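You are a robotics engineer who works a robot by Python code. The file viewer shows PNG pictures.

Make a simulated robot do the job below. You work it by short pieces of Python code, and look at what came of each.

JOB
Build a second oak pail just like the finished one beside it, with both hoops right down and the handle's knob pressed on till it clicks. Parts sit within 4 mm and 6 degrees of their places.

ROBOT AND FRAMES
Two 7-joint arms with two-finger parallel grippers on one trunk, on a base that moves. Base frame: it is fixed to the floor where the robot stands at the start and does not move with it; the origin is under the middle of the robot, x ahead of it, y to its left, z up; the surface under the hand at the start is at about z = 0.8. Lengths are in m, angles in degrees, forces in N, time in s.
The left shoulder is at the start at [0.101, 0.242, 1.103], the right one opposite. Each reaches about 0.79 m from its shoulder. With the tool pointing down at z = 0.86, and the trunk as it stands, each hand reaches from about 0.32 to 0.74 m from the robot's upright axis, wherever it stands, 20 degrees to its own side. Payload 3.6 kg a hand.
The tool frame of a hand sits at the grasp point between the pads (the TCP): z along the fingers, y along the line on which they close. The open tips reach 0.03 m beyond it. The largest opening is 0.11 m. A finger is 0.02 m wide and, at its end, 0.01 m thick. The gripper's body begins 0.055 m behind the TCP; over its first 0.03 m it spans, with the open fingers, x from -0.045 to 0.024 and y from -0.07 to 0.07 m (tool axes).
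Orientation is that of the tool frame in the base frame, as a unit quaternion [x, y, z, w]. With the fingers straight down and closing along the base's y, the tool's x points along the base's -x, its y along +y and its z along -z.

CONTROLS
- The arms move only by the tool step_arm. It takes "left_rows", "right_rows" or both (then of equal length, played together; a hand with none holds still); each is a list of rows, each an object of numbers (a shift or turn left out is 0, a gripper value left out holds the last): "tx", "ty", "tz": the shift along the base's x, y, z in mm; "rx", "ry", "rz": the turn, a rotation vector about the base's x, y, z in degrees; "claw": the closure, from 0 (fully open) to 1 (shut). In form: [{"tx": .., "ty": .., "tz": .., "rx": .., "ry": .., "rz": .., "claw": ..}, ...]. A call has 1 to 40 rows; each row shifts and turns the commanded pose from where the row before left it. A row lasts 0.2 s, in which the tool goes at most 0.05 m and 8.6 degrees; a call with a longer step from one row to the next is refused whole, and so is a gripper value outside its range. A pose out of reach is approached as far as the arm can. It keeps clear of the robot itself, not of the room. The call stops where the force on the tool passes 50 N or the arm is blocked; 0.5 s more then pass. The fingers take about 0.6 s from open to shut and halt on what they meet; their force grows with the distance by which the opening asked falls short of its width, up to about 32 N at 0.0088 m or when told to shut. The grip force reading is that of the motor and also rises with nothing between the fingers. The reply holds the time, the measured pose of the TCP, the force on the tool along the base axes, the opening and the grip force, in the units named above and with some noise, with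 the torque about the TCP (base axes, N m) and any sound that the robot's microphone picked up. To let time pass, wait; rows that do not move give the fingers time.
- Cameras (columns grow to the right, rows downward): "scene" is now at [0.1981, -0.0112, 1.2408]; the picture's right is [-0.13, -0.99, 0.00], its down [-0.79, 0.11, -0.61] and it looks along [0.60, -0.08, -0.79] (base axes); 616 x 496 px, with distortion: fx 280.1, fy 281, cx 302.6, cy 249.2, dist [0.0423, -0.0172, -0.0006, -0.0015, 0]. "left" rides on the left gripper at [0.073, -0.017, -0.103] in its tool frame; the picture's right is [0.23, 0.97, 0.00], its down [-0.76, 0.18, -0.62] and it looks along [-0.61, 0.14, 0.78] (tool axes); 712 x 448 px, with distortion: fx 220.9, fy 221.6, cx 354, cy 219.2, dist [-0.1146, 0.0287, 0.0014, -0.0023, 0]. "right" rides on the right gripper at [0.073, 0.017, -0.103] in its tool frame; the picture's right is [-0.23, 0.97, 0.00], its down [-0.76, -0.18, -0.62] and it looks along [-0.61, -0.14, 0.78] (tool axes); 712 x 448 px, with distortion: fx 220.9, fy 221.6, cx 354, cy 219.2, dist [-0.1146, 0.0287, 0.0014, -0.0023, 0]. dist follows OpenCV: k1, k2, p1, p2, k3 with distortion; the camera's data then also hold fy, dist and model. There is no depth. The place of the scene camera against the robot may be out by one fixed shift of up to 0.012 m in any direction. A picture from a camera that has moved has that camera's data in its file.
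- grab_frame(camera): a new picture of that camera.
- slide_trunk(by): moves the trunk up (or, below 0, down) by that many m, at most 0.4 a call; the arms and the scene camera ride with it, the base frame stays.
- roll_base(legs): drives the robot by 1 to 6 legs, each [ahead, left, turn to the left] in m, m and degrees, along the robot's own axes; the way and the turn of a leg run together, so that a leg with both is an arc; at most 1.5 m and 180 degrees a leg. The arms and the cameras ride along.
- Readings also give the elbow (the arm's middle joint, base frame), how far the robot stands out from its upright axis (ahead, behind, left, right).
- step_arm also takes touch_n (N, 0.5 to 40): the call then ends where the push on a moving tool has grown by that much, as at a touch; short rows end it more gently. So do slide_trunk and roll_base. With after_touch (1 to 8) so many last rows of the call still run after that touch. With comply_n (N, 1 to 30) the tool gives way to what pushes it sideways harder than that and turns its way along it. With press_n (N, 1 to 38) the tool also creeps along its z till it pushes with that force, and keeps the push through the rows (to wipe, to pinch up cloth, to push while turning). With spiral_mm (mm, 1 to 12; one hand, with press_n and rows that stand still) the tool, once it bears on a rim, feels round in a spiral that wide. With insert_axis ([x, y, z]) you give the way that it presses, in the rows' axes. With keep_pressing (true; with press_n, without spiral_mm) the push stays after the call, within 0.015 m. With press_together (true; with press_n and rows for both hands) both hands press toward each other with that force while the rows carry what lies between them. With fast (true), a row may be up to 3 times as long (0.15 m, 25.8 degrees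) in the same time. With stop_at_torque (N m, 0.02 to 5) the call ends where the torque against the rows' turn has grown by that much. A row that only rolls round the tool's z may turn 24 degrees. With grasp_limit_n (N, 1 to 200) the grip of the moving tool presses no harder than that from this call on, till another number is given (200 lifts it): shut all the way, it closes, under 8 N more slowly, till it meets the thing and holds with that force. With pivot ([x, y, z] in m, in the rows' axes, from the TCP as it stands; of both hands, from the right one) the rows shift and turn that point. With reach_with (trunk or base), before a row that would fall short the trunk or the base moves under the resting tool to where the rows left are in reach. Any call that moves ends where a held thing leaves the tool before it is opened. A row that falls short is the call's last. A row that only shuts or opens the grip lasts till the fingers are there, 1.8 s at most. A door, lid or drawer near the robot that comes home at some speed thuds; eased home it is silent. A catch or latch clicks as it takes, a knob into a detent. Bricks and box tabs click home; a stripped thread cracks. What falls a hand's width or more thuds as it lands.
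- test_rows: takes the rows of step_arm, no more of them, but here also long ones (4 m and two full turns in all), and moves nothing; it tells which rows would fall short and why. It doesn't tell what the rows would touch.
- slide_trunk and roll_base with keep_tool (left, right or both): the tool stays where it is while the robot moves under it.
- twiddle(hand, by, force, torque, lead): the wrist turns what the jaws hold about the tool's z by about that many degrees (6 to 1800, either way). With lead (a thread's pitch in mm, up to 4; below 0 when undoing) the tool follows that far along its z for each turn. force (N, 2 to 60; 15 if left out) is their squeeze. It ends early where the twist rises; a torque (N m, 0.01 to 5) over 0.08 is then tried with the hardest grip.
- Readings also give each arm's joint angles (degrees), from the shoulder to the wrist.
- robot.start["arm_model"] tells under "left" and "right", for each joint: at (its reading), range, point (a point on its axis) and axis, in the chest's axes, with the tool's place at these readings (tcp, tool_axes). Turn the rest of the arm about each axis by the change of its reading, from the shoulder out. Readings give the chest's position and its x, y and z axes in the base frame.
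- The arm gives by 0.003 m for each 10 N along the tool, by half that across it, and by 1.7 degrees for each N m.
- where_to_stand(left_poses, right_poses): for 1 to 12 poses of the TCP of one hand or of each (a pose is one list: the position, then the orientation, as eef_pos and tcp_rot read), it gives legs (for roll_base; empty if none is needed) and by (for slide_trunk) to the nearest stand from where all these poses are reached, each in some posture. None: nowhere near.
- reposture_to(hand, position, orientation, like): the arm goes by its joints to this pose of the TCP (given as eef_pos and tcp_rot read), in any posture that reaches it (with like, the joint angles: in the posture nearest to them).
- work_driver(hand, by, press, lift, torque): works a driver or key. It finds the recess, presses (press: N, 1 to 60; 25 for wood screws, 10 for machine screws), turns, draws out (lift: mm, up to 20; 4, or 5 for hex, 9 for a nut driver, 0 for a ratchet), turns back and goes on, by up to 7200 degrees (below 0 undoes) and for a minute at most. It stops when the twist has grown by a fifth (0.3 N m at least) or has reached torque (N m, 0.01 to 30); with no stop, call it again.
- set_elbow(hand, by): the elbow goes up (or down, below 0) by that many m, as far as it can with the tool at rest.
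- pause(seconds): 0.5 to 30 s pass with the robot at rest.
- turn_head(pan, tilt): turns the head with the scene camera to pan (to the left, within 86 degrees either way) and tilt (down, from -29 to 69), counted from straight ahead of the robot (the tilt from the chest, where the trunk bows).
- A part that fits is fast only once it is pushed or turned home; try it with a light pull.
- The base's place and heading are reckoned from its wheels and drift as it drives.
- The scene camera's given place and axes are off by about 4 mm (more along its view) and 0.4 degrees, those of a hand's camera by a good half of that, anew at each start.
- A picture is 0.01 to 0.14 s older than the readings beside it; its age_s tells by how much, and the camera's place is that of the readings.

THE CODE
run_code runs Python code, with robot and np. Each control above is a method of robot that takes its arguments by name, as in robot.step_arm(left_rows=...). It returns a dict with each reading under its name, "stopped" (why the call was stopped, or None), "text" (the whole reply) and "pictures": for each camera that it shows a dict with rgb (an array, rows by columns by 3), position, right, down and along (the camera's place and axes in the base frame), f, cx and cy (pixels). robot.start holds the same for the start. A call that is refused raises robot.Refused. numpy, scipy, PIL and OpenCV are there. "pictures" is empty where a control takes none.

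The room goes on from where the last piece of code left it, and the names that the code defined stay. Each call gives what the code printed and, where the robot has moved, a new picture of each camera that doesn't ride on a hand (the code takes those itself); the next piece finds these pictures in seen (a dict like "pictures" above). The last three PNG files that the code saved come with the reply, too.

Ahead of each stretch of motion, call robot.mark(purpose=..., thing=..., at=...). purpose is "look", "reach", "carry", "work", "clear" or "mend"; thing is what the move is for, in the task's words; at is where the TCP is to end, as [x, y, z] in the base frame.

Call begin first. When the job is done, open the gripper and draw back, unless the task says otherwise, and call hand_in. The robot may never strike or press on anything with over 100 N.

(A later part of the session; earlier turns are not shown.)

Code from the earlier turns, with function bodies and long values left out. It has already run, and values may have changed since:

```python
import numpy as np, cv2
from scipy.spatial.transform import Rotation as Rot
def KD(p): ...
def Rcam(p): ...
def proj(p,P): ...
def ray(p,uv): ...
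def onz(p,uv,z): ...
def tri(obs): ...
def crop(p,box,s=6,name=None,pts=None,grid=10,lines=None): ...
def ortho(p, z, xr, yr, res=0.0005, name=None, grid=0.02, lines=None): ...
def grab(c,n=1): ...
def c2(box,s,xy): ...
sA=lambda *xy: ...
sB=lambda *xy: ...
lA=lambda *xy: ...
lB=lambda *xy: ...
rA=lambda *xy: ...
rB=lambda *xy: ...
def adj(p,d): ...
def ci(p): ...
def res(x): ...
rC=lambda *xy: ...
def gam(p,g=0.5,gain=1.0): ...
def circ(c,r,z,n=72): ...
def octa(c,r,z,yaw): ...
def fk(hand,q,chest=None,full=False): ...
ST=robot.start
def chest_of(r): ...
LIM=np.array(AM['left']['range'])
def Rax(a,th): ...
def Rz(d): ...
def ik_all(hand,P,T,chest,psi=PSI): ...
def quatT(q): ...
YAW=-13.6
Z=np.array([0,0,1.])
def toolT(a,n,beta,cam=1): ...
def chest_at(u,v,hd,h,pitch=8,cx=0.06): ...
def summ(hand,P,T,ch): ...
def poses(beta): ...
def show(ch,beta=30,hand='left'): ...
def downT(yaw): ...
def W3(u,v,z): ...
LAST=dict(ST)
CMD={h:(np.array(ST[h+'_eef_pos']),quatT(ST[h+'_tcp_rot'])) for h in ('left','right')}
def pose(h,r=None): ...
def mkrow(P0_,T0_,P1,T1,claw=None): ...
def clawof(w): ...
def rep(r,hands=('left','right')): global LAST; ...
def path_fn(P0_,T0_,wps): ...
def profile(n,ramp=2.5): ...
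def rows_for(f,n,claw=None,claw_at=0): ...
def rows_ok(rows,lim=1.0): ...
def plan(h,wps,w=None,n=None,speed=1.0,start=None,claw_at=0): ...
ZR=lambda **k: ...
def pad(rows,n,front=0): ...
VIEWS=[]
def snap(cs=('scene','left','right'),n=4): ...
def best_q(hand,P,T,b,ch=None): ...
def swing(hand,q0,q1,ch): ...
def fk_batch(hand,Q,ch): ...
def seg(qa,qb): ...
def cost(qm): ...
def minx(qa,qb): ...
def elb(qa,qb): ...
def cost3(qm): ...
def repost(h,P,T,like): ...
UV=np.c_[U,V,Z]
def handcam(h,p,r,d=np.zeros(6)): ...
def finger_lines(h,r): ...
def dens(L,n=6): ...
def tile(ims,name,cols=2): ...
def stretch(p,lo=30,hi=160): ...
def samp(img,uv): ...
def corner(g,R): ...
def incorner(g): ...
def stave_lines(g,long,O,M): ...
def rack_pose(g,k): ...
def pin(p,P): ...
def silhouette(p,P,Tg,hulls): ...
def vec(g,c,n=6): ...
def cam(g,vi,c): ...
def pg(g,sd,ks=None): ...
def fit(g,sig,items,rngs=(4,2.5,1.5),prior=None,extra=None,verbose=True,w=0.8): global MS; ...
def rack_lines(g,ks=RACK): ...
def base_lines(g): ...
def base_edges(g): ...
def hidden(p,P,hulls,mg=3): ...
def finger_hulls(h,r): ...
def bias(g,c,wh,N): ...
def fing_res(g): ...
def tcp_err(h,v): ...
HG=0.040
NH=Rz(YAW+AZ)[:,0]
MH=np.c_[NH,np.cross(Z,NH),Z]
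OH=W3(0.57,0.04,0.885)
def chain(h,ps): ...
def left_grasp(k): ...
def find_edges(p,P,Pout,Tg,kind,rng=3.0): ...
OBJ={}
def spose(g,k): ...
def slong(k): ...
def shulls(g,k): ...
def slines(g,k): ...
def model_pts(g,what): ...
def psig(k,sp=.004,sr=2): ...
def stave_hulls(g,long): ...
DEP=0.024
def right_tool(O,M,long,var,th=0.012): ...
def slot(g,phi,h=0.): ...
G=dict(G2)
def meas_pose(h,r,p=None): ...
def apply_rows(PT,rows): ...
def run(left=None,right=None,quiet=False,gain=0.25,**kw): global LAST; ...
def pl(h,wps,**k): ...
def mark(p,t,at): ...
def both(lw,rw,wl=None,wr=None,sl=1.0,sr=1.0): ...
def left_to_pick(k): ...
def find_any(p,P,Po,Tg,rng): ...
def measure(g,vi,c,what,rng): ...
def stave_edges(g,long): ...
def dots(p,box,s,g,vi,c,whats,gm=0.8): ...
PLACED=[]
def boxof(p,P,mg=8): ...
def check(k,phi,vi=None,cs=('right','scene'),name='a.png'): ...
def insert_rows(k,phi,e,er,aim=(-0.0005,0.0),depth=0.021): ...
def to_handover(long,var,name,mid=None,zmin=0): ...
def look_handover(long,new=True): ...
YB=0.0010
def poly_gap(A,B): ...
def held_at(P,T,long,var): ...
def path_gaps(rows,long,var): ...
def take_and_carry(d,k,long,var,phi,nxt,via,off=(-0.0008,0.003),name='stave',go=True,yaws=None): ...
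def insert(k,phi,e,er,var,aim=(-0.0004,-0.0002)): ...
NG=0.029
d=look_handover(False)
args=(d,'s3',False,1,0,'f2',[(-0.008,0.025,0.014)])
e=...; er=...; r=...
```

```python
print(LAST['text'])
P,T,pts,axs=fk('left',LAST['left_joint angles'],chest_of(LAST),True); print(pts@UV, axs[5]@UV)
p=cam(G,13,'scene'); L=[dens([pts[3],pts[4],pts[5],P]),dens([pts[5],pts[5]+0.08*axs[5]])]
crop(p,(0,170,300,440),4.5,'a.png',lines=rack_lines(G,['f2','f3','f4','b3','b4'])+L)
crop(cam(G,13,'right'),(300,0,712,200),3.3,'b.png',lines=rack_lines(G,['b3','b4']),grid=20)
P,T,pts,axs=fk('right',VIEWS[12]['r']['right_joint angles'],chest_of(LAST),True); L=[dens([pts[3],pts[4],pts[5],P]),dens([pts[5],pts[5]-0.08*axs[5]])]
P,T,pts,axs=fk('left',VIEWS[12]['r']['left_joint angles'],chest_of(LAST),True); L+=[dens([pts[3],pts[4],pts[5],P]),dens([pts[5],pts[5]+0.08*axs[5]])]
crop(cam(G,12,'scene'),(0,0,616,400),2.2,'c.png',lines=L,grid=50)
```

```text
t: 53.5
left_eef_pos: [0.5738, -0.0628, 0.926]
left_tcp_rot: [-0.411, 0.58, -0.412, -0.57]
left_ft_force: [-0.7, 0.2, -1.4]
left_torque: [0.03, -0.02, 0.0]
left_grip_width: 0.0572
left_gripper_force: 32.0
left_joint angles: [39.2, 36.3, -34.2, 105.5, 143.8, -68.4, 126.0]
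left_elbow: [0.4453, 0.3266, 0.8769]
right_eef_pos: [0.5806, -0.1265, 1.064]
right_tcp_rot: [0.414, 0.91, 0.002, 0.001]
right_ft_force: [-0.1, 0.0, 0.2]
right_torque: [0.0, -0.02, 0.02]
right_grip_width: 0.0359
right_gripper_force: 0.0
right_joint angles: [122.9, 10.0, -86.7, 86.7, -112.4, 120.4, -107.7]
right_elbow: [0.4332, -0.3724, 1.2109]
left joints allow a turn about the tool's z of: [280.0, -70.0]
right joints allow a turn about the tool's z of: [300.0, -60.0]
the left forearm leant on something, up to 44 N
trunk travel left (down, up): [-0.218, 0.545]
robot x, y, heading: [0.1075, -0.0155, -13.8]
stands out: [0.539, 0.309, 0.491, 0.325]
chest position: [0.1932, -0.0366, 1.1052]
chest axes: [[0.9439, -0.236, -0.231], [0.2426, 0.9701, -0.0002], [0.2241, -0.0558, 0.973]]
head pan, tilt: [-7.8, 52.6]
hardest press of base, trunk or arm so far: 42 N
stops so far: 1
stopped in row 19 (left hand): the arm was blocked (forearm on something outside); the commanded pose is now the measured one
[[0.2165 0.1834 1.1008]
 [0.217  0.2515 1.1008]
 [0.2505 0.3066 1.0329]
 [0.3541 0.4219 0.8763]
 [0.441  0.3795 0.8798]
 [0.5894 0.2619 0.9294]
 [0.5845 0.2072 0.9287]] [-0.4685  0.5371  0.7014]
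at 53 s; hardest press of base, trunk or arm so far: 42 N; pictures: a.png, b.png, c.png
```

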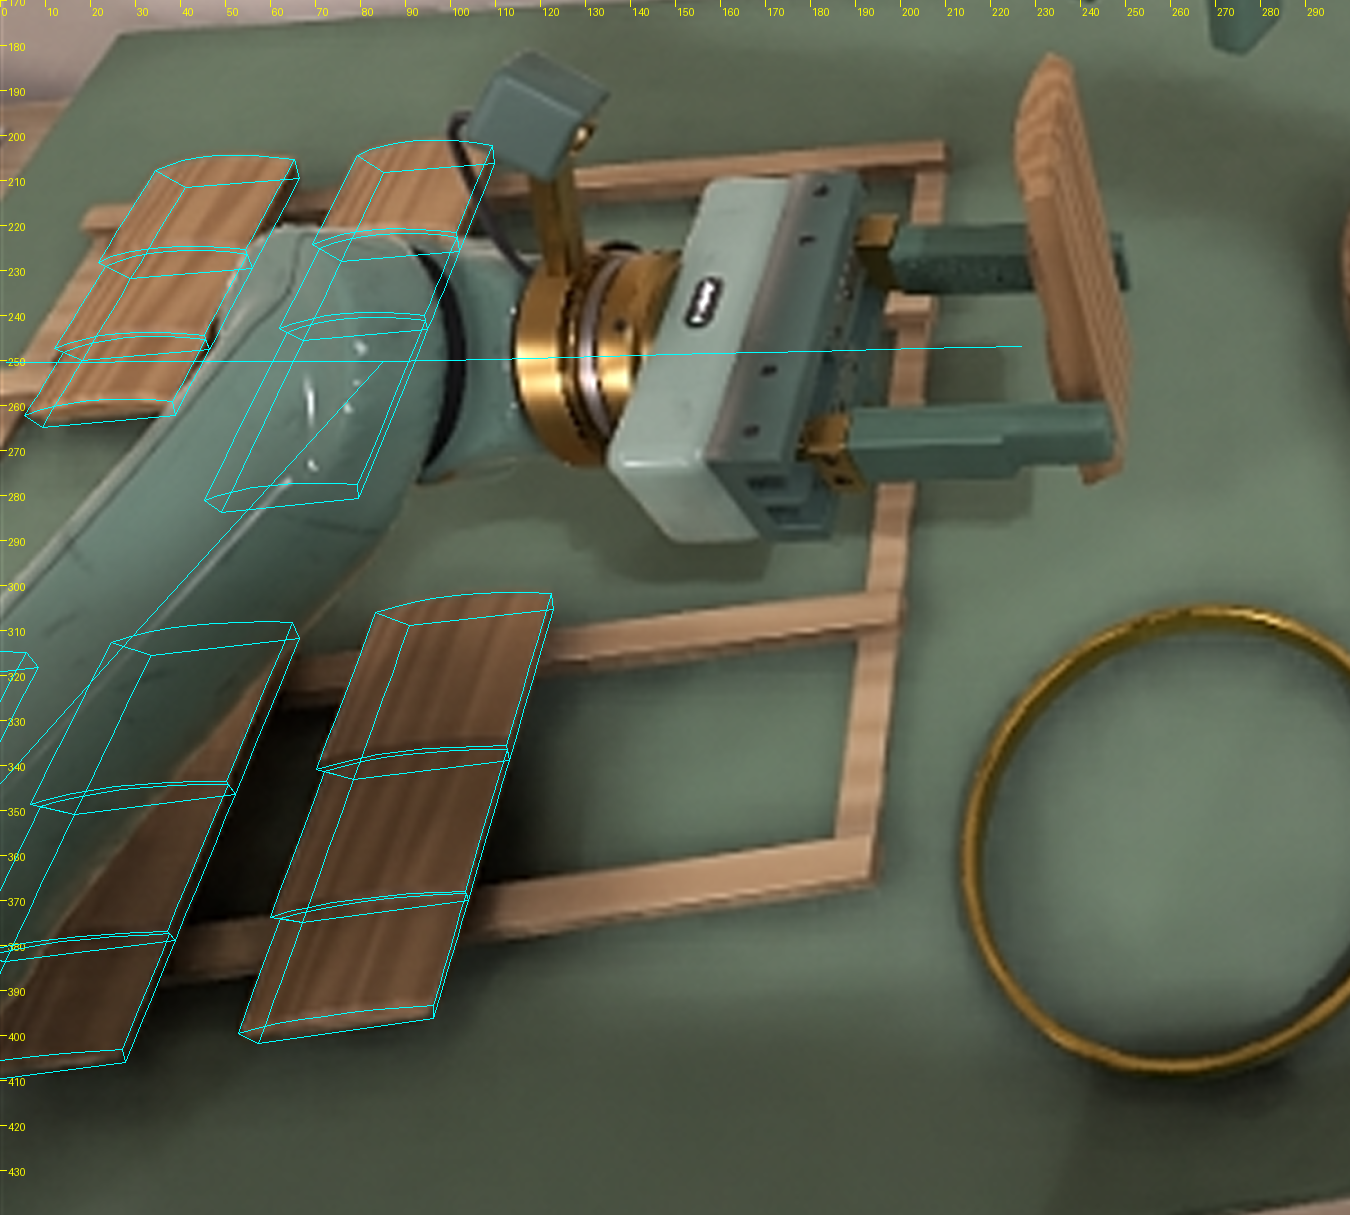

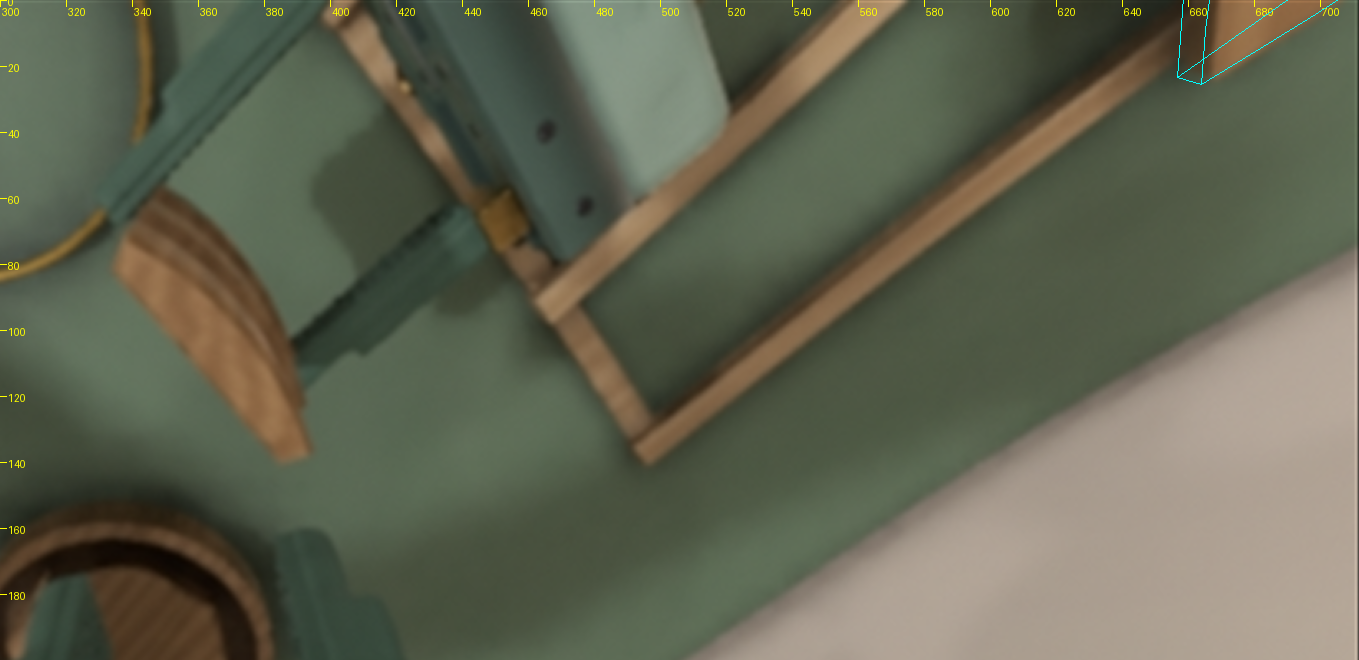

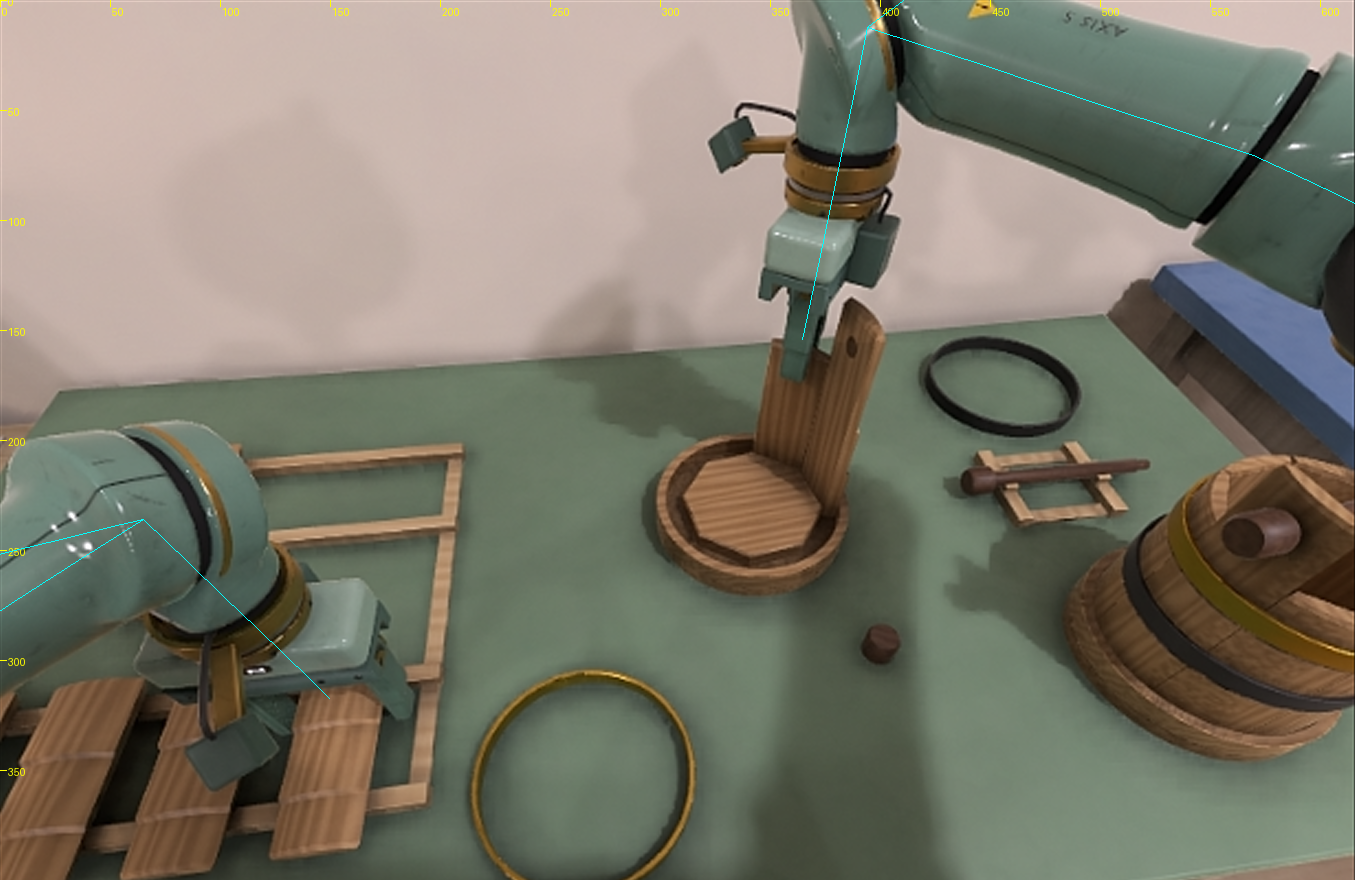

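```python
def jac(h,q,ch):
    P,T,pts,axs=fk(h,q,ch,True); return P,T,np.r_[np.cross(axs,P-pts).T,axs.T],pts
def sim(h,q0,rows,ch,klim=0.0,marg=25,kc=0.0,sub=2):
    q=np.array(q0,float); P,T=fk(h,q,ch); PT=(P,T); Q=[q.copy()]; mid=LIM.mean(1); rngs=(LIM[:,1]-LIM[:,0])/2
    for row in rows:
        for j in range(sub):
            PT=apply_rows(PT,[{k:row[k]/sub for k in('tx','ty','tz','rx','ry','rz')}])
            for it in range(2):
                P,T,J,_=jac(h,q,ch); e=np.r_[PT[0]-P,Rot.from_matrix(PT[1]@T.T).as_rotvec()]; Ji=J.T@np.linalg.inv(J@J.T+1e-6*np.eye(6)); dq=np.degrees(Ji@e)
                if it==0: dq+=(np.eye(7)-Ji@J)@(klim*(np.maximum(0,LIM[:,0]+marg-q)-np.maximum(0,q-LIM[:,1]+marg))+kc*(mid-q))
                q+=dq
        Q.append(q.copy())
    return np.array(Q)
def rq(vi,h): return np.array(VIEWS[vi]['r'][h+'_joint angles'])
def rp(vi,h): return pose(h,VIEWS[vi]['r'])
tests=[]
tests.append(('left',0,1,[rp(1,'left')]))
a=rp(4,'left'); tests.append(('left',3,4,[(a[0]+0.045*Z,a[1]),a]))
for i,j in ((4,6),(8,10),(11,13)):
    a=rp(i,'left'); tests.append(('left',i,j,[(a[0]+0.035*Z,a[1]),rp(j,'left')]))
for i,j in ((6,8),(10,11)):
    a=rp(i,'left');b=rp(j,'left'); tests.append(('left',i,j,[(a[0]+0.035*NH,a[1]),(b[0]+0.045*Z,b[1]),b]))
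for i,j in ((6,7),(7,8),(9,10),(10,11),(12,13)): tests.append(('right',i,j,[rp(j,'right')]))
for h,i,j,w in tests:
    rows=plan(h,w,start=rp(i,h)); ch=chest_of(VIEWS[i]['r'])
    print(h,i,j,np.round(rq(j,h)),[np.round(sim(h,rq(i,h),rows,ch,*k)[-1][2]) for k in ((0,25,0),(0.1,25,0),(0.3,15,0),(0,25,0.01),(0,25,0.04))],'max j5',np.abs(sim(h,rq(i,h),rows,ch)[:,4]).max().round())
```

```text
left 0 1 [ 117.   31. -102.   78.  137. -107.   79.] [np.float64(-102.0), np.float64(-100.0), np.float64(-100.0), np.float64(-100.0), np.float64(-97.0)] max j5 164.0
left 3 4 [100.  21. -99.  55. 123. -96.  62.] [np.float64(-100.0), np.float64(-100.0), np.float64(-100.0), np.float64(-96.0), np.float64(-85.0)] max j5 137.0
left 4 6 [ 44.  40. -42. 105. 149. -62. 119.] [np.float64(-79.0), np.float64(-59.0), np.float64(-50.0), np.float64(-62.0), np.float64(-46.0)] max j5 178.0
left 8 10 [ 37.  34. -31. 105. 142. -70. 128.] [np.float64(-29.0), np.float64(-27.0), np.float64(-25.0), np.float64(-35.0), np.float64(-43.0)] max j5 162.0
left 11 13 [ 39.  36. -34. 106. 144. -68. 126.] [np.float64(-29.0), np.float64(-29.0), np.float64(-29.0), np.float64(-45.0), np.float64(-52.0)] max j5 150.0
left 6 8 [  79.   25.  -49.   56.   98. -124.   62.] [np.float64(-49.0), np.float64(-46.0), np.float64(-41.0), np.float64(-55.0), np.float64(-58.0)] max j5 164.0
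left 10 11 [  59.   45.  -53.  127.  120. -140.  123.] [np.float64(-54.0), np.float64(-53.0), np.float64(-53.0), np.float64(-67.0), np.float64(-83.0)] max j5 153.0
right 6 7 [ 122.    5.  -82.   87. -116.  125. -135.] [np.float64(-81.0), np.float64(-81.0), np.float64(-81.0), np.float64(-85.0), np.float64(-93.0)] max j5 117.0
right 7 8 [ 110.   34.  -79.   84. -135.  134.   -8.] [np.float64(-71.0), np.float64(-72.0), np.float64(-71.0), np.float64(-95.0), np.float64(-116.0)] max j5 147.0
right 9 10 [ 120.    6.  -88.   90. -111.  114. -128.] [np.float64(-88.0), np.float64(-88.0), np.float64(-88.0), np.float64(-97.0), np.float64(-106.0)] max j5 136.0
right 10 11 [ 109.   26.  -86.   72. -128.  120.  -50.] [np.float64(-87.0), np.float64(-87.0), np.float64(-87.0), np.float64(-102.0), np.float64(-117.0)] max j5 127.0
right 12 13 [ 123.   10.  -87.   87. -112.  120. -108.] [np.float64(-86.0), np.float64(-86.0), np.float64(-86.0), np.float64(-93.0), np.float64(-103.0)] max j5 128.0
at 53 s; hardest press of base, trunk or arm so far: 42 N; pictures: none, as the robot has not moved
```

```python
def ho_frame(az,gam_,u,v,z):
    M=Rz(YAW+az)@Rot.from_euler('y',-gam_,degrees=True).as_matrix(); return W3(u,v,z),M
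def stats(h,Q,ch):
    P,T,E,W=fk_batch(h,Q,ch); mg=np.minimum(Q-LIM[:,0],LIM[:,1]-Q)
    return round(float(min(E[:,2].min(),W[:,2].min())),3),round(float(mg.min())),int(mg.min(0).argmin()+1)
ch=chest_of(LAST); CMD['left']=meas_pose('left',LAST); CMD['right']=meas_pose('right',LAST)
for az,gm_,u,v,z in [(85,0,.57,.04,.96),(85,20,.57,.06,.90),(85,30,.57,.08,.89),(90,30,.57,.08,.91),(90,40,.57,.09,.89),(90,45,.57,.10,.89),(80,40,.57,.09,.89)]:
    O,M=ho_frame(az,gm_,u,v,z); Pl,Tl=O+M@np.array([NG,0,HG]),toolT(M[:,2],M[:,0],90,-1)
    q=sim('left',LAST['left_joint angles'],pl('left',[(Pl,Tl)]),ch)[-1]; out=[]
    for k in ('f2','f3','f4','b4','b3'):
        Pg,Tg=left_grasp(k); rows=plan('left',[(Pl+0.035*M[:,0],Tl),(Pg+0.045*Z,Tg),(Pg,Tg)],start=(Pl,Tl))+plan('left',[(Pg+0.035*Z,Tg),(Pl,Tl)],start=(Pg,Tg))
        Q=sim('left',q,rows,ch); q=Q[-1]; out.append(stats('left',Q,ch))
    Pr,Tr=right_tool(O,M,False,1,0.0115); Q=sim('right',LAST['right_joint angles'],pl('right',[(Pr,Tr)]),ch)
    print((az,gm_,u,v,z),out,np.round(q),'R',np.round(Q[-1]),fk_batch('right',Q[-1],ch)[2][0]@UV)
```

```text
(85, 0, 0.57, 0.04, 0.96) [(0.895, -2, 5), (0.892, -9, 5), (0.892, -18, 5), (0.721, -7122, 4), (0.84, -4979, 1)] [ 5089.  -734.  2719.  2070.    18.   506. -1558.] R [ 129.    4.  -87.   83. -107.  122. -137.] [ 0.4949 -0.2292  1.2381]
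(85, 20, 0.57, 0.06, 0.9) [(0.927, 10, 5), (0.923, 5, 5), (0.921, 0, 5), (0.852, -328, 4), (0.849, -332, 4)] [-141.  159.  164. -247.  241. -258.  283.] R [ 110.   22.  -76.  106. -111.  101. -120.] [ 0.5103 -0.3234  1.1406]
(85, 30, 0.57, 0.08, 0.89) [(0.95, 14, 5), (0.946, 10, 5), (0.942, 6, 5), (0.942, -95, 4), (1.032, -95, 4)] [137.   3.   3. -93.  88. -76.  56.] R [ 101.   27.  -72.  113. -113.   91. -117.] [ 0.5025 -0.3525  1.0973]
(90, 30, 0.57, 0.08, 0.91) [(0.96, 8, 7), (0.956, 7, 7), (0.952, 5, 5), (0.952, -99, 4), (1.032, -99, 4)] [140. -14. -15. -97. 117. -96.  62.] R [ 103.   26.  -71.  108. -108.   93. -125.] [ 0.5043 -0.3478  1.1088]
(90, 40, 0.57, 0.09, 0.89) [(0.974, 0, 7), (0.97, -1, 7), (0.968, -1, 7), (0.897, -11, 7), (0.884, -55, 6)] [  48.   28.  -25.  119.  118. -110.  185.] R [  92.   33.  -68.  114. -108.   82. -125.] [ 0.4856 -0.3807  1.0571]
(90, 45, 0.57, 0.1, 0.89) [(0.985, -4, 7), (0.982, -5, 7), (0.979, -5, 7), (0.928, -12, 7), (0.928, -58, 6)] [ 111.  -59.  104.  119.   19. -174.  120.] R [  87.   35.  -66.  115. -107.   77. -126.] [ 0.4768 -0.3889  1.0369]
(80, 40, 0.57, 0.09, 0.89) [(0.974, 9, 7), (0.97, 8, 7), (0.965, 7, 7), (0.965, -93, 4), (1.032, -93, 4)] [140. -11.  -8. -91.  94. -84.  61.] R [  92.   34.  -68.  122. -117.   81. -107.] [ 0.4828 -0.3861  1.0584]
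at 53 s; hardest press of base, trunk or arm so far: 42 N; pictures: none, as the robot has not moved
```

```python
OH,MH=ho_frame(85,20,.57,.06,.92); NH=MH[:,0]; AH=MH[:,2]
PLH,TLH=OH+MH@np.array([NG,0,HG]),toolT(AH,NH,90,-1)
OHX=OH+MH@np.array([0.0005,-0.0005,0.0]); MHX=MH@Rot.from_rotvec([-0.003,-0.004,0]).as_matrix()
def predict(h,rows):
    ch=chest_of(LAST); Q=sim(h,LAST[h+'_joint angles'],rows,ch); P,T,E,W=fk_batch(h,Q,ch); i=E[:,2].argmin(); mg=np.minimum(Q-LIM[:,0],LIM[:,1]-Q)
    print(f' predict {h}: lowest elbow {np.round(E[i]@UV,3)} lowest wrist {W[:,2].min():.3f} margin {mg.min():.0f} (j{mg.min(0).argmin()+1}) end {np.round(Q[-1]).astype(int)}')
    return min(E[:,2].min(),W[:,2].min())
def to_handover(long,var,name,mid=None,zmin=0,go=True):
    Pr,Tr=right_tool(OHX,MHX,long,var,0.0115); Pr=Pr-YB*Tr[:,1]
    P,T=CMD['right']; PL,TL=CMD['left']; up=P+0.034*Z; up[2]=max(up[2],zmin)
    wl=[(PL+0.035*Z,TL),(PLH,TLH)]; wr=[(up,T)]+(mid or [])+[(Pr+0.042*AH,Tr),(Pr,Tr)]
    def mk():
        a=pl('left',wl); b=pl('right',wr)
        if len(b)<len(a)+5: b=pl('right',wr,n=len(a)+5)
        return a,b
    a,b=mk(); t=robot.test_rows(left_rows=pad(a,len(b)),right_rows=b)['text']; print(len(a),len(b),t)
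    ok=(predict('left',a)>0.915)&(predict('right',b)>1.09)&('every' in t)
    if not go: return ok
    assert ok
    mark('clear','stave',up)
    r=run([ZR(claw=1)],[ZR(claw=clawof(0.036))]); assert 0.054<r['left_grip_width']<0.060
    mark('carry',name,PLH)
    return run(*mk())
Pr,Tr=right_tool(OHX,MHX,False,1,0.0115); Pr=Pr-YB*Tr[:,1]; P,T=CMD['right']; PL,TL=CMD['left']
a=pl('left',[(PL+0.012*Z,TL),(PLH,TLH)]); b=pl('right',[(P+0.035*Z,T),(Pr+0.045*AH,Tr),(Pr,Tr)],n=len(a)+6)
a=pad(a,len(b),1); print(len(a),len(b)); predict('left',a); predict('right',b); t=robot.test_rows(left_rows=a,right_rows=b)['text']; print(t)
if 'every' in t:
    mark('mend','stave',PLH); r=run(a,b); print(np.array(r['left_elbow'])@UV,np.array(r['right_elbow'])@UV); d=look_handover(False)
```

```text
10 10
 predict left: lowest elbow [0.354 0.422 0.876] lowest wrist 0.929 margin 20 (j5) end [ 57  44 -44 114 131 -68 151]
 predict right: lowest elbow [ 0.509 -0.323  1.152] lowest wrist 1.233 margin 32 (j2) end [ 112   22  -75  105 -110  102 -121]
every row is in reach
t 55.9 rows 10 stopped: None
 left uvz [0.5716 0.074  0.9677] err [0.4 0.5 0.1] [ 0.21 -0.03  0.15] F [-0.5 -0.3 -0.4] Tq [0.05 0.01 0.  ] w 0.0572 gf 31.8 q [ 58  44 -44 114 131 -68 151]
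 right uvz [0.5656 0.0169 1.0526] err [-0.6  0.5 -1.3] [-0.24 -0.1  -0.28] F [ 0.4 -0.6 -0.5] Tq [-0.02 -0.    0.01] w 0.0359 gf 0.1 q [ 112   21  -75  105 -110  102 -121]
   hardest press of base, trunk or arm so far : 42 N
   stops so far : 1
[0.398  0.4512 0.949 ] [ 0.5092 -0.3225  1.1495]
cost 12.8 {(14, 'scene'): (39, 0.18), (14, 'left'): (39, 0.13), (14, 'right'): (112, 0.29)}
stave vs expected [ 1.2  0.6  0.   4.8  3.2 -5.3]
top in tool frame mm [0.1 3.9 5.3] rot [-0.05  0.46  0.15]
at 56 s; hardest press of base, trunk or arm so far: 42 N; pictures: scene, a.png
```

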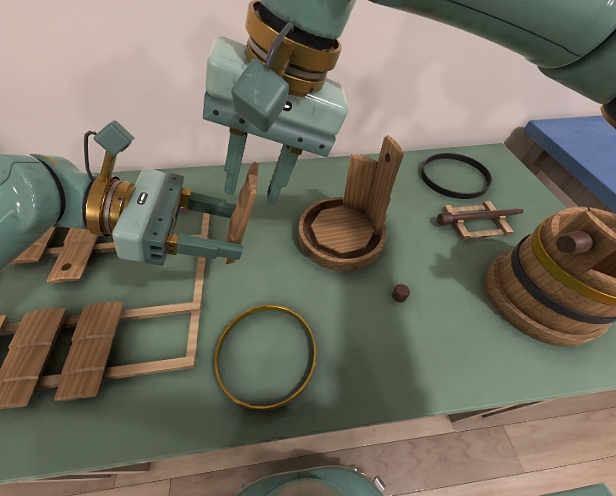

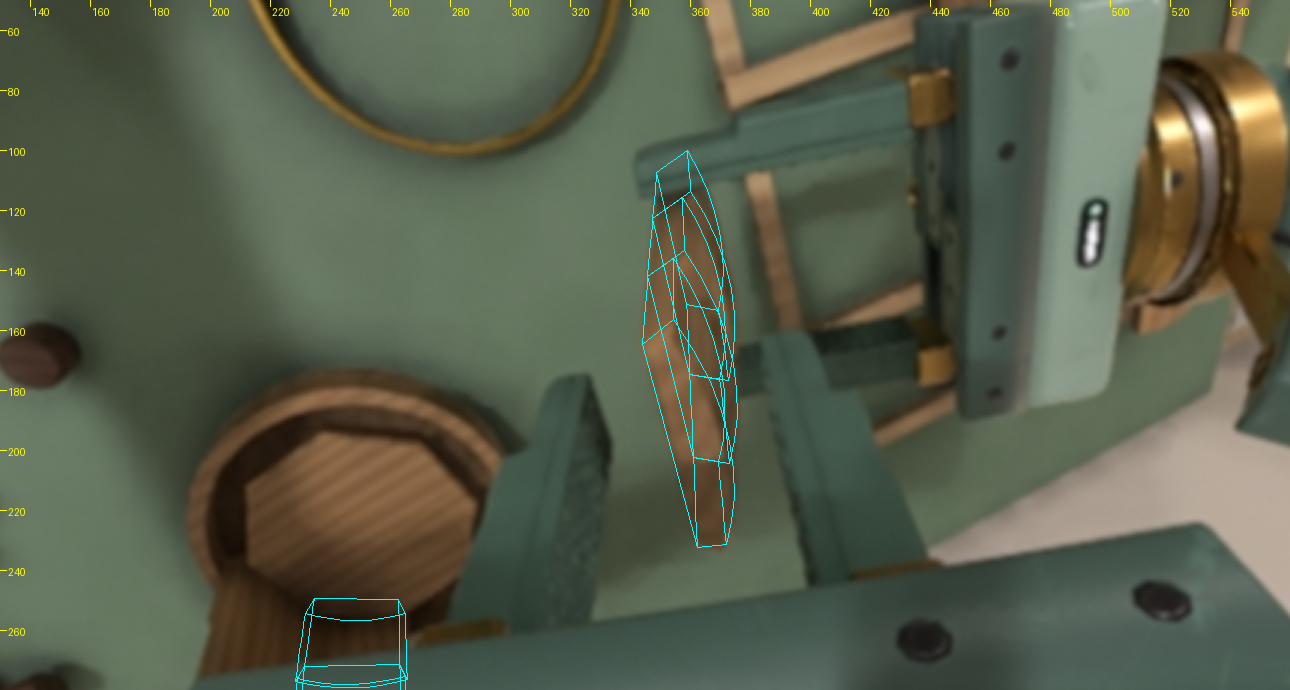

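```python
def rack_check(ks,cs=('left','scene'),upd=False):
    vi=max(i for i,v in enumerate(VIEWS) if 'left' in v); sg={}
    for k in ks: sg.update({k+'u':.004,k+'v':.004,k+'a':.03})
    g,sd=fit(G,sg,[(vi,c,k) for c in cs for k in ks],(6,3,1.5),w=0.6,verbose=False)
    print('rack shift',{k:(round((g[k]-G[k])*1000,1),round(sd[k]*1000,1)) for k in sg})
rack_check(['f2','f3'],('scene',))
_tac=take_and_carry
def take_and_carry(d,k,long,var,phi,nxt,via,off=(-0.0008,0.003),name='stave',go=True,yaws=None):
    P,T=CMD['right']; sh=T@np.array([d[0],d[1]-YB,0]); assert np.linalg.norm(sh)<0.008
    keep=dict(CMD)
    if go:
        mark('reach',name,P+sh)
        r=run(right=[mkrow(P,T,P+sh,T,1),ZR(claw=1)]); assert 0.008<r['right_grip_width']<0.014
    else: CMD['right']=(P+sh,T)
    Os,Ms=slot(G,phi,0.007); Ps,Ts=right_tool(Os+Ms@np.array([off[0],off[1],0]),Ms,long,var,0.0115); Ps=Ps-YB*Ts[:,1]; P,T=CMD['right']
    b=pl('right',[(P-0.02*NH,T)]+[(Ps+Ms@np.array(w),Rz(0 if yaws is None else yaws[i])@Ts) for i,w in enumerate(via)]+[(Ps,Ts)]); a=pl('left',left_to_pick(nxt) if isinstance(nxt,str) else nxt)
    if not go:
        gp=path_gaps(b,long,var); n=max(len(a),len(b)); t=robot.test_rows(left_rows=pad(a,n),right_rows=pad(b,n))['text']; print(len(a),len(b),t,gp)
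        ok=(predict('left',a)>0.915)&(predict('right',b)>1.09); CMD.update(keep); return 'every' in t and min(gp)>=2 and ok
    mark('carry',name,Ps-0.024*Z)
    run(left=[ZR(claw=clawof(0.069))]); r=run(a,b); snap(); OBJ[k]=(long,)+held_at(*CMD['right'],long,var)
    return r
OHX=OH+MH@np.array([0.002,-0.0003,0.0])
args=(d,'s3',False,1,0,'f2',[(-0.008,0.025,0.014)])
if take_and_carry(*args,go=False):
    r=take_and_carry(*args); e,er=check('s3',0,name='b.png'); rack_check(['f2','f3','f4'],('left',))
    crop(cam(G,len(VIEWS)-1,'left'),(200,0,712,290),2,'c.png',lines=rack_lines(G,['f2','f3','f4']),grid=20)
```

```text
rack shift {'f2u': (np.float64(-0.1), np.float64(0.4)), 'f2v': (np.float64(0.7), np.float64(0.5)), 'f2a': (np.float64(10.1), np.float64(6.6)), 'f3u': (np.float64(-0.1), np.float64(0.4)), 'f3v': (np.float64(1.0), np.float64(0.7)), 'f3a': (np.float64(21.0), np.float64(15.0))}
17 13 every row is in reach [200, 185, 168, 152, 139, 126, 108, 89, 70, 50, 29, 13, 4]
 predict left: lowest elbow [0.399 0.454 0.946] lowest wrist 1.033 margin 8 (j5) end [  50   58  -42  128  118 -132  104]
 predict right: lowest elbow [ 0.515 -0.304  1.142] lowest wrist 1.166 margin 34 (j4) end [ 111   18  -91   65 -122  116  -91]
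t 56.4 rows 2 stopped: None
 right uvz [0.5655 0.0187 1.0537] err [-0.7 -0.6 -0.8] [-0.08 -0.07 -0.12] F [-0.3  0.4  0.5] Tq [ 0.13 -0.03  0.05] w 0.0112 gf 31.8 q [ 112   21  -75  105 -110  102 -121]
   hardest press of base, trunk or arm so far : 42 N
   stops so far : 1
t 57.1 rows 1 stopped: None
 left uvz [0.5725 0.074  0.9679] err [1.2 0.4 0.3] [-0.18  0.1   0.02] F [ 0.4  0.5 -0.1] Tq [-0.02  0.01  0.  ] w 0.0688 gf 0.1 q [ 57  44 -44 114 132 -68 150]
   left_mean force : [-0.09, -0.18, -0.21]
   hardest press of base, trunk or arm so far : 42 N
   stops so far : 1
t 61.0 rows 17 stopped: None
 left uvz [0.5263 0.2879 0.8424] err [ 1.  -0.1  0.8] [-0.02 -0.03 -0.3 ] F [ 0.4  0.2 -0.7] Tq [ 0.    0.   -0.02] w 0.0688 gf 0.0 q [  50   58  -42  128  118 -133  104]
 right uvz [ 0.7354 -0.1146  0.9787] err [0.  0.6 0.6] [-0.19 -0.03  0.15] F [ 0.3 -0.1  0.5] Tq [-0.   -0.04  0.01] w 0.011 gf 31.9 q [ 112   18  -93   65 -120  115  -91]
   hardest press of base, trunk or arm so far : 42 N
   stops so far : 1
cost 26.9 {(15, 'right'): (135, 0.43), (15, 'scene'): (159, 0.29)}
true-cmd tcp [-1.3 -0.6 -0.1] | foot n,t,h mm [-2.1  1.6 10.1] ± [0.3 0.3 0.6] rot n,t,z deg [-0.04 -0.21  0.14] | in-hand [-0.  -0.8  3.1  0.2 -3.7  1.8]
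rack shift {'f2u': (np.float64(-2.1), np.float64(0.2)), 'f2v': (np.float64(0.9), np.float64(0.2)), 'f2a': (np.float64(2.6), np.float64(2.0)), 'f3u': (np.float64(-2.4), np.float64(0.1)), 'f3v': (np.float64(0.9), np.float64(0.3)), 'f3a': (np.float64(2.4), np.float64(3.9)), 'f4u': (np.float64(-2.5), np.float64(0.4)), 'f4v': (np.float64(0.7), np.float64(0.5)), 'f4a': (np.float64(-10.8), np.float64(7.4))}
at 61 s; hardest press of base, trunk or arm so far: 42 N; pictures: scene, b.png, c.png
```

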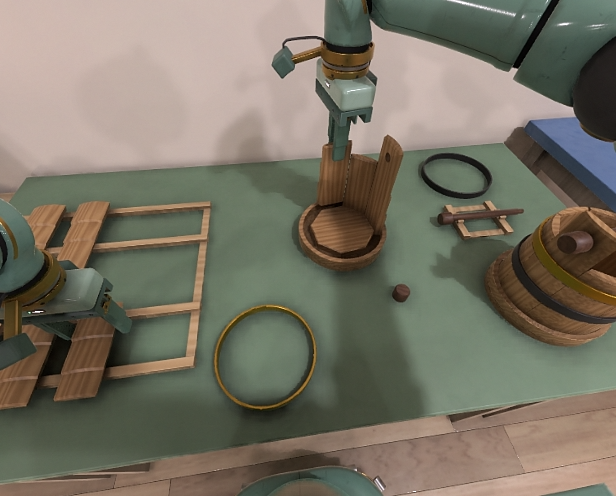

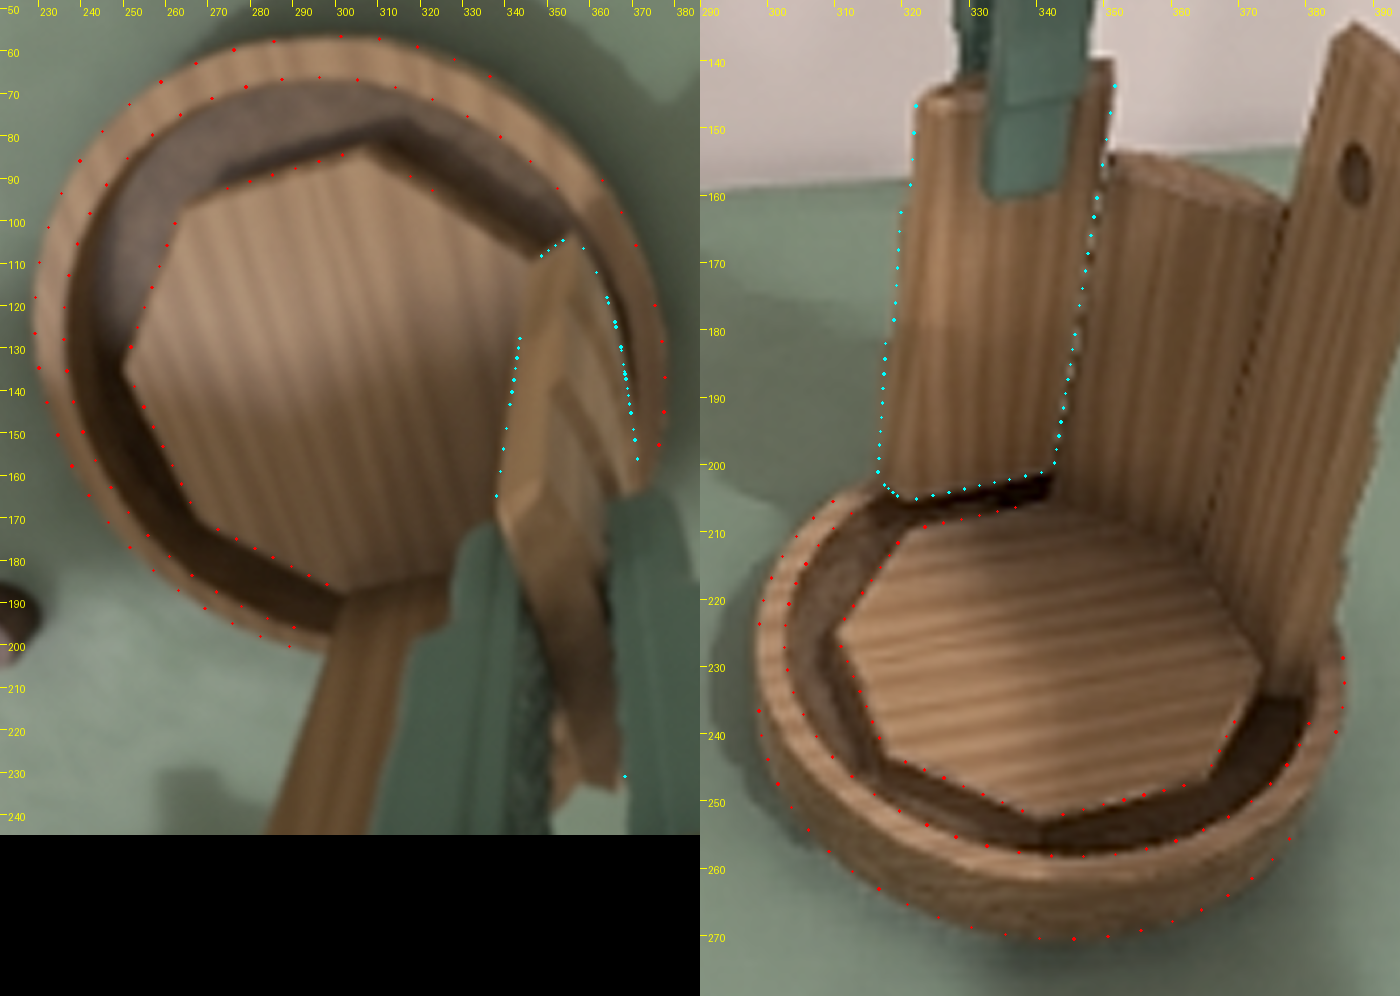

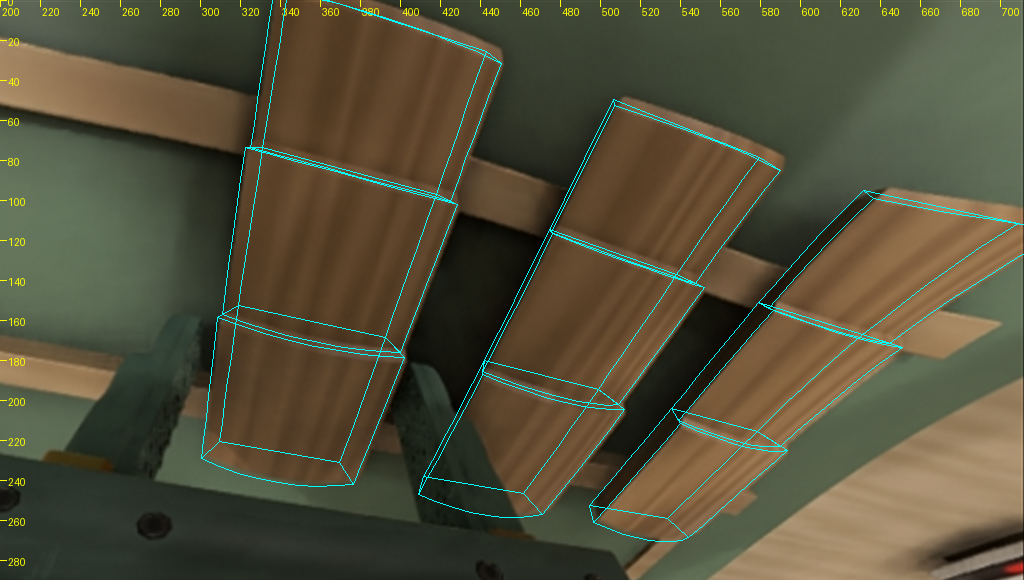

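```python
def insert(k,phi,e,er,var,aim=(-0.0005,-0.0002)):
    e=e.copy(); e[2]=(e[2]+2*(held_at(*CMD['right'],OBJ[k][0],var)[0][2]-G['zb']))/3
    z0=CMD['right'][0][2]; rows=insert_rows(k,phi,e,er,aim=aim,depth=0.0225); P,T=apply_rows(CMD['right'],rows)
    r=run(right=rows,touch_n=4)
    CMD['right']=(np.r_[P[:2],CMD['right'][0][2]],T)
    dn=z0-CMD['right'][0][2]; print('went down %.1f, foot at %.1f'%(dn*1000,(e[2]-dn)*1000))
    snap(('scene','right')); OBJ[k]=(OBJ[k][0],)+held_at(*CMD['right'],OBJ[k][0],var)
    e2,er2=check(k,phi,name='b.png'); return e[2]-dn
dep=insert('s3',0,e,er,1)
print(to_handover(False,1,'stave',go=False))
```

```text
t 64.1 rows 14 stopped: stopped in row 13 (right hand): the force on the tool changed by as much as was asked; the commanded pose now lies on the row's line, as far along as the tool got
 right uvz [ 0.7386 -0.1151  0.951 ] err [0.9 1.5 4.2] [-0.28 -0.14 -0.16] F [-0.7  0.7  2.1] Tq [-0.06  0.05 -0.02] w 0.011 gf 32.5 q [ 110   18  -93   64 -121  112  -89]
   hardest press of base, trunk or arm so far : 42 N
   stops so far : 1
   stopped in row 13 (right hand) : the force on the tool changed by as much as was asked; the commanded pose now lies on the row's line, as far along as the tool got
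went down 27.2, foot at -19.1
cost 19.6 {(16, 'right'): (109, 0.4), (16, 'scene'): (126, 0.26)}
true-cmd tcp [-0.5  0.3  0.1] | foot n,t,h mm [  0.3   0.8 -21.3] ± [0.4 0.6 1.8] rot n,t,z deg [ 0.18 -0.03 -0.03] | in-hand [-0.  -0.8 -1.3  3.4 -4.1  1.2]
16 21 every row is in reach
 predict left: lowest elbow [0.399 0.449 0.937] lowest wrist 1.033 margin 11 (j5) end [ 56  43 -42 114 130 -70 152]
 predict right: lowest elbow [ 0.517 -0.301  1.13 ] lowest wrist 1.141 margin 40 (j4) end [ 113   21  -76  104 -108  101 -121]
True
at 64 s; hardest press of base, trunk or arm so far: 42 N; pictures: scene, b.png
```

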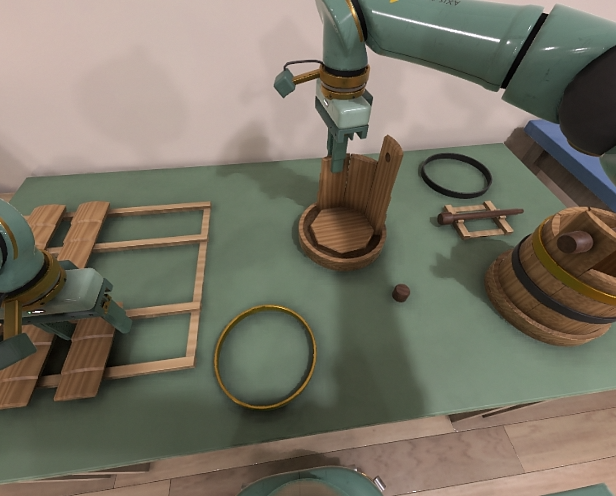

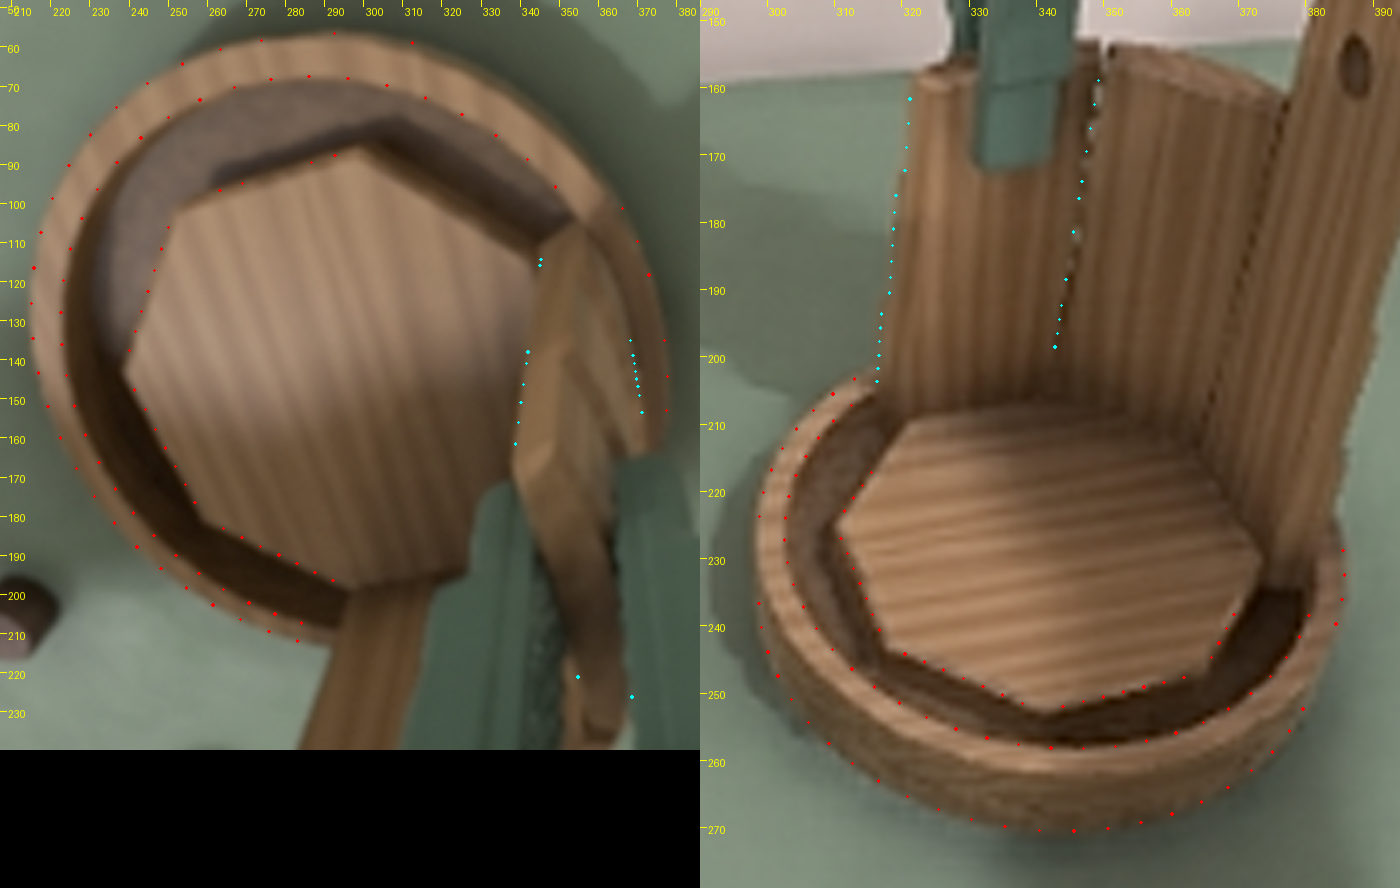

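```python
def run_quiet_patch():
    pass
ST['hardest press of base, trunk or arm so far']=None; ST['stops so far']=None
PLACED.append('s3')
r=to_handover(False,1,'stave'); d=look_handover(False)
args=(d,'s4',False,1,45,'f3',[(0.0,0.025,0.014)])
if not r['stopped'] and abs(d[2]-0.006)<0.005 and take_and_carry(*args,go=False):
    r=take_and_carry(*args); e,er=check('s4',45,name='b.png'); rack_check(['f3'],('left',))
```

```text
16 21 every row is in reach
 predict left: lowest elbow [0.399 0.449 0.937] lowest wrist 1.033 margin 11 (j5) end [ 56  43 -42 114 130 -70 152]
 predict right: lowest elbow [ 0.517 -0.301  1.13 ] lowest wrist 1.141 margin 40 (j4) end [ 113   21  -76  104 -108  101 -121]
t 65.1 rows 1 stopped: None
 left uvz [0.5256 0.2878 0.8427] err [ 0.1 -0.1  0.9] [ 0.07  0.06 -0.11] F [-0.5 -0.2  1.4] Tq [ 0.07  0.07 -0.04] w 0.057 gf 31.9 q [  50   58  -42  128  119 -133  104]
 right uvz [ 0.7375 -0.1162  0.9519] err [-0.2  0.3  0.9] [-0.28 -0.12 -0.16] F [-0.5  0.5  0.4] Tq [-0.01 -0.   -0.02] w 0.0358 gf 0.2 q [ 110   18  -93   65 -121  112  -89]
   left_mean force : [0.38, -0.41, 0.76]
   right_mean force : [-0.09, 0.04, 0.31]
t 69.7 rows 21 stopped: None
 left uvz [0.5717 0.073  0.9681] err [ 0.5 -0.5  0.6] [ 0.38 -0.24 -0.31] F [-0.1  0.7 -0.8] Tq [0.02 0.01 0.  ] w 0.057 gf 31.7 q [ 56  43 -42 114 131 -71 152]
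 right uvz [0.5658 0.0177 1.0554] err [-0.4 -0.2  1. ] [-0.06  0.01 -0.16] F [-0.5  0.7 -0.2] Tq [0.02 0.01 0.01] w 0.0358 gf 0.0 q [ 114   22  -77  105 -108  100 -120]
cost 12.2 {(17, 'scene'): (36, 0.14), (17, 'left'): (29, 0.18), (17, 'right'): (109, 0.32)}
stave vs expected [-4.3 -1.5 -0.5 -5.9 -1.9 -2. ]
top in tool frame mm [-0.8 -3.   7.6] rot [-0.16 -0.27  0.02]
17 8 every row is in reach [165, 154, 130, 100, 67, 33, 12, 2]
 predict left: lowest elbow [0.4   0.449 0.937] lowest wrist 1.031 margin 3 (j5) end [  34   68  -23  123  116 -125   84]
 predict right: lowest elbow [ 0.504 -0.337  1.154] lowest wrist 1.169 margin 36 (j4) end [ 115   15  -96   71 -115  111 -125]
t 70.5 rows 2 stopped: None
 right uvz [0.5668 0.0149 1.0528] err [ 0.2  0.9 -0.4] [ 0.04 -0.01  0.15] F [0.9 2.  0.8] Tq [ 0.02 -0.01  0.06] w 0.0111 gf 32.5 q [ 113   22  -77  105 -108  100 -121]
t 71.0 rows 1 stopped: None
 left uvz [0.5718 0.0729 0.9684] err [ 0.5 -0.5  0.8] [-0.05 -0.04  0.  ] F [-0.   0.2  0.7] Tq [-0.04 -0.02 -0.02] w 0.0692 gf 0.0 q [ 56  43 -42 114 131 -70 152]
   left_mean force : [-0.23, -0.74, -0.74]
t 74.8 rows 17 stopped: None
 left uvz [0.5253 0.3752 0.8415] err [-0.3  2.6 -0.3] [-0.14 -0.18  0.08] F [-0.3  0.2  0.1] Tq [-0.04 -0.06 -0.02] w 0.0692 gf 0.2 q [  33   68  -22  123  115 -124   83]
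 right uvz [ 0.7087 -0.0771  0.9768] err [ 0.4 -2.2 -1.4] [ 0.15  0.16 -0.02] F [ 0.7  0.3 -0.5] Tq [ 0.02  0.01 -0.01] w 0.0111 gf 31.9 q [ 115   16  -97   71 -114  110 -126]
cost 17.1 {(18, 'right'): (120, 0.37), (18, 'scene'): (125, 0.2)}
true-cmd tcp [-1.8 -2.1 -0.7] | foot n,t,h mm [-3.2  0.7  9. ] ± [0.2 0.4 0.9] rot n,t,z deg [-0.12 -0.23 -0.19] | in-hand [-0.2  0.1  3.  -3.  -3.9 -3.2]
rack shift {'f3u': (np.float64(-2.8), np.float64(0.2)), 'f3v': (np.float64(0.6), np.float64(0.2)), 'f3a': (np.float64(0.8), np.float64(2.0))}
at 75 s; hardest press of base, trunk or arm so far: 42 N; pictures: scene, a.png, b.png
```

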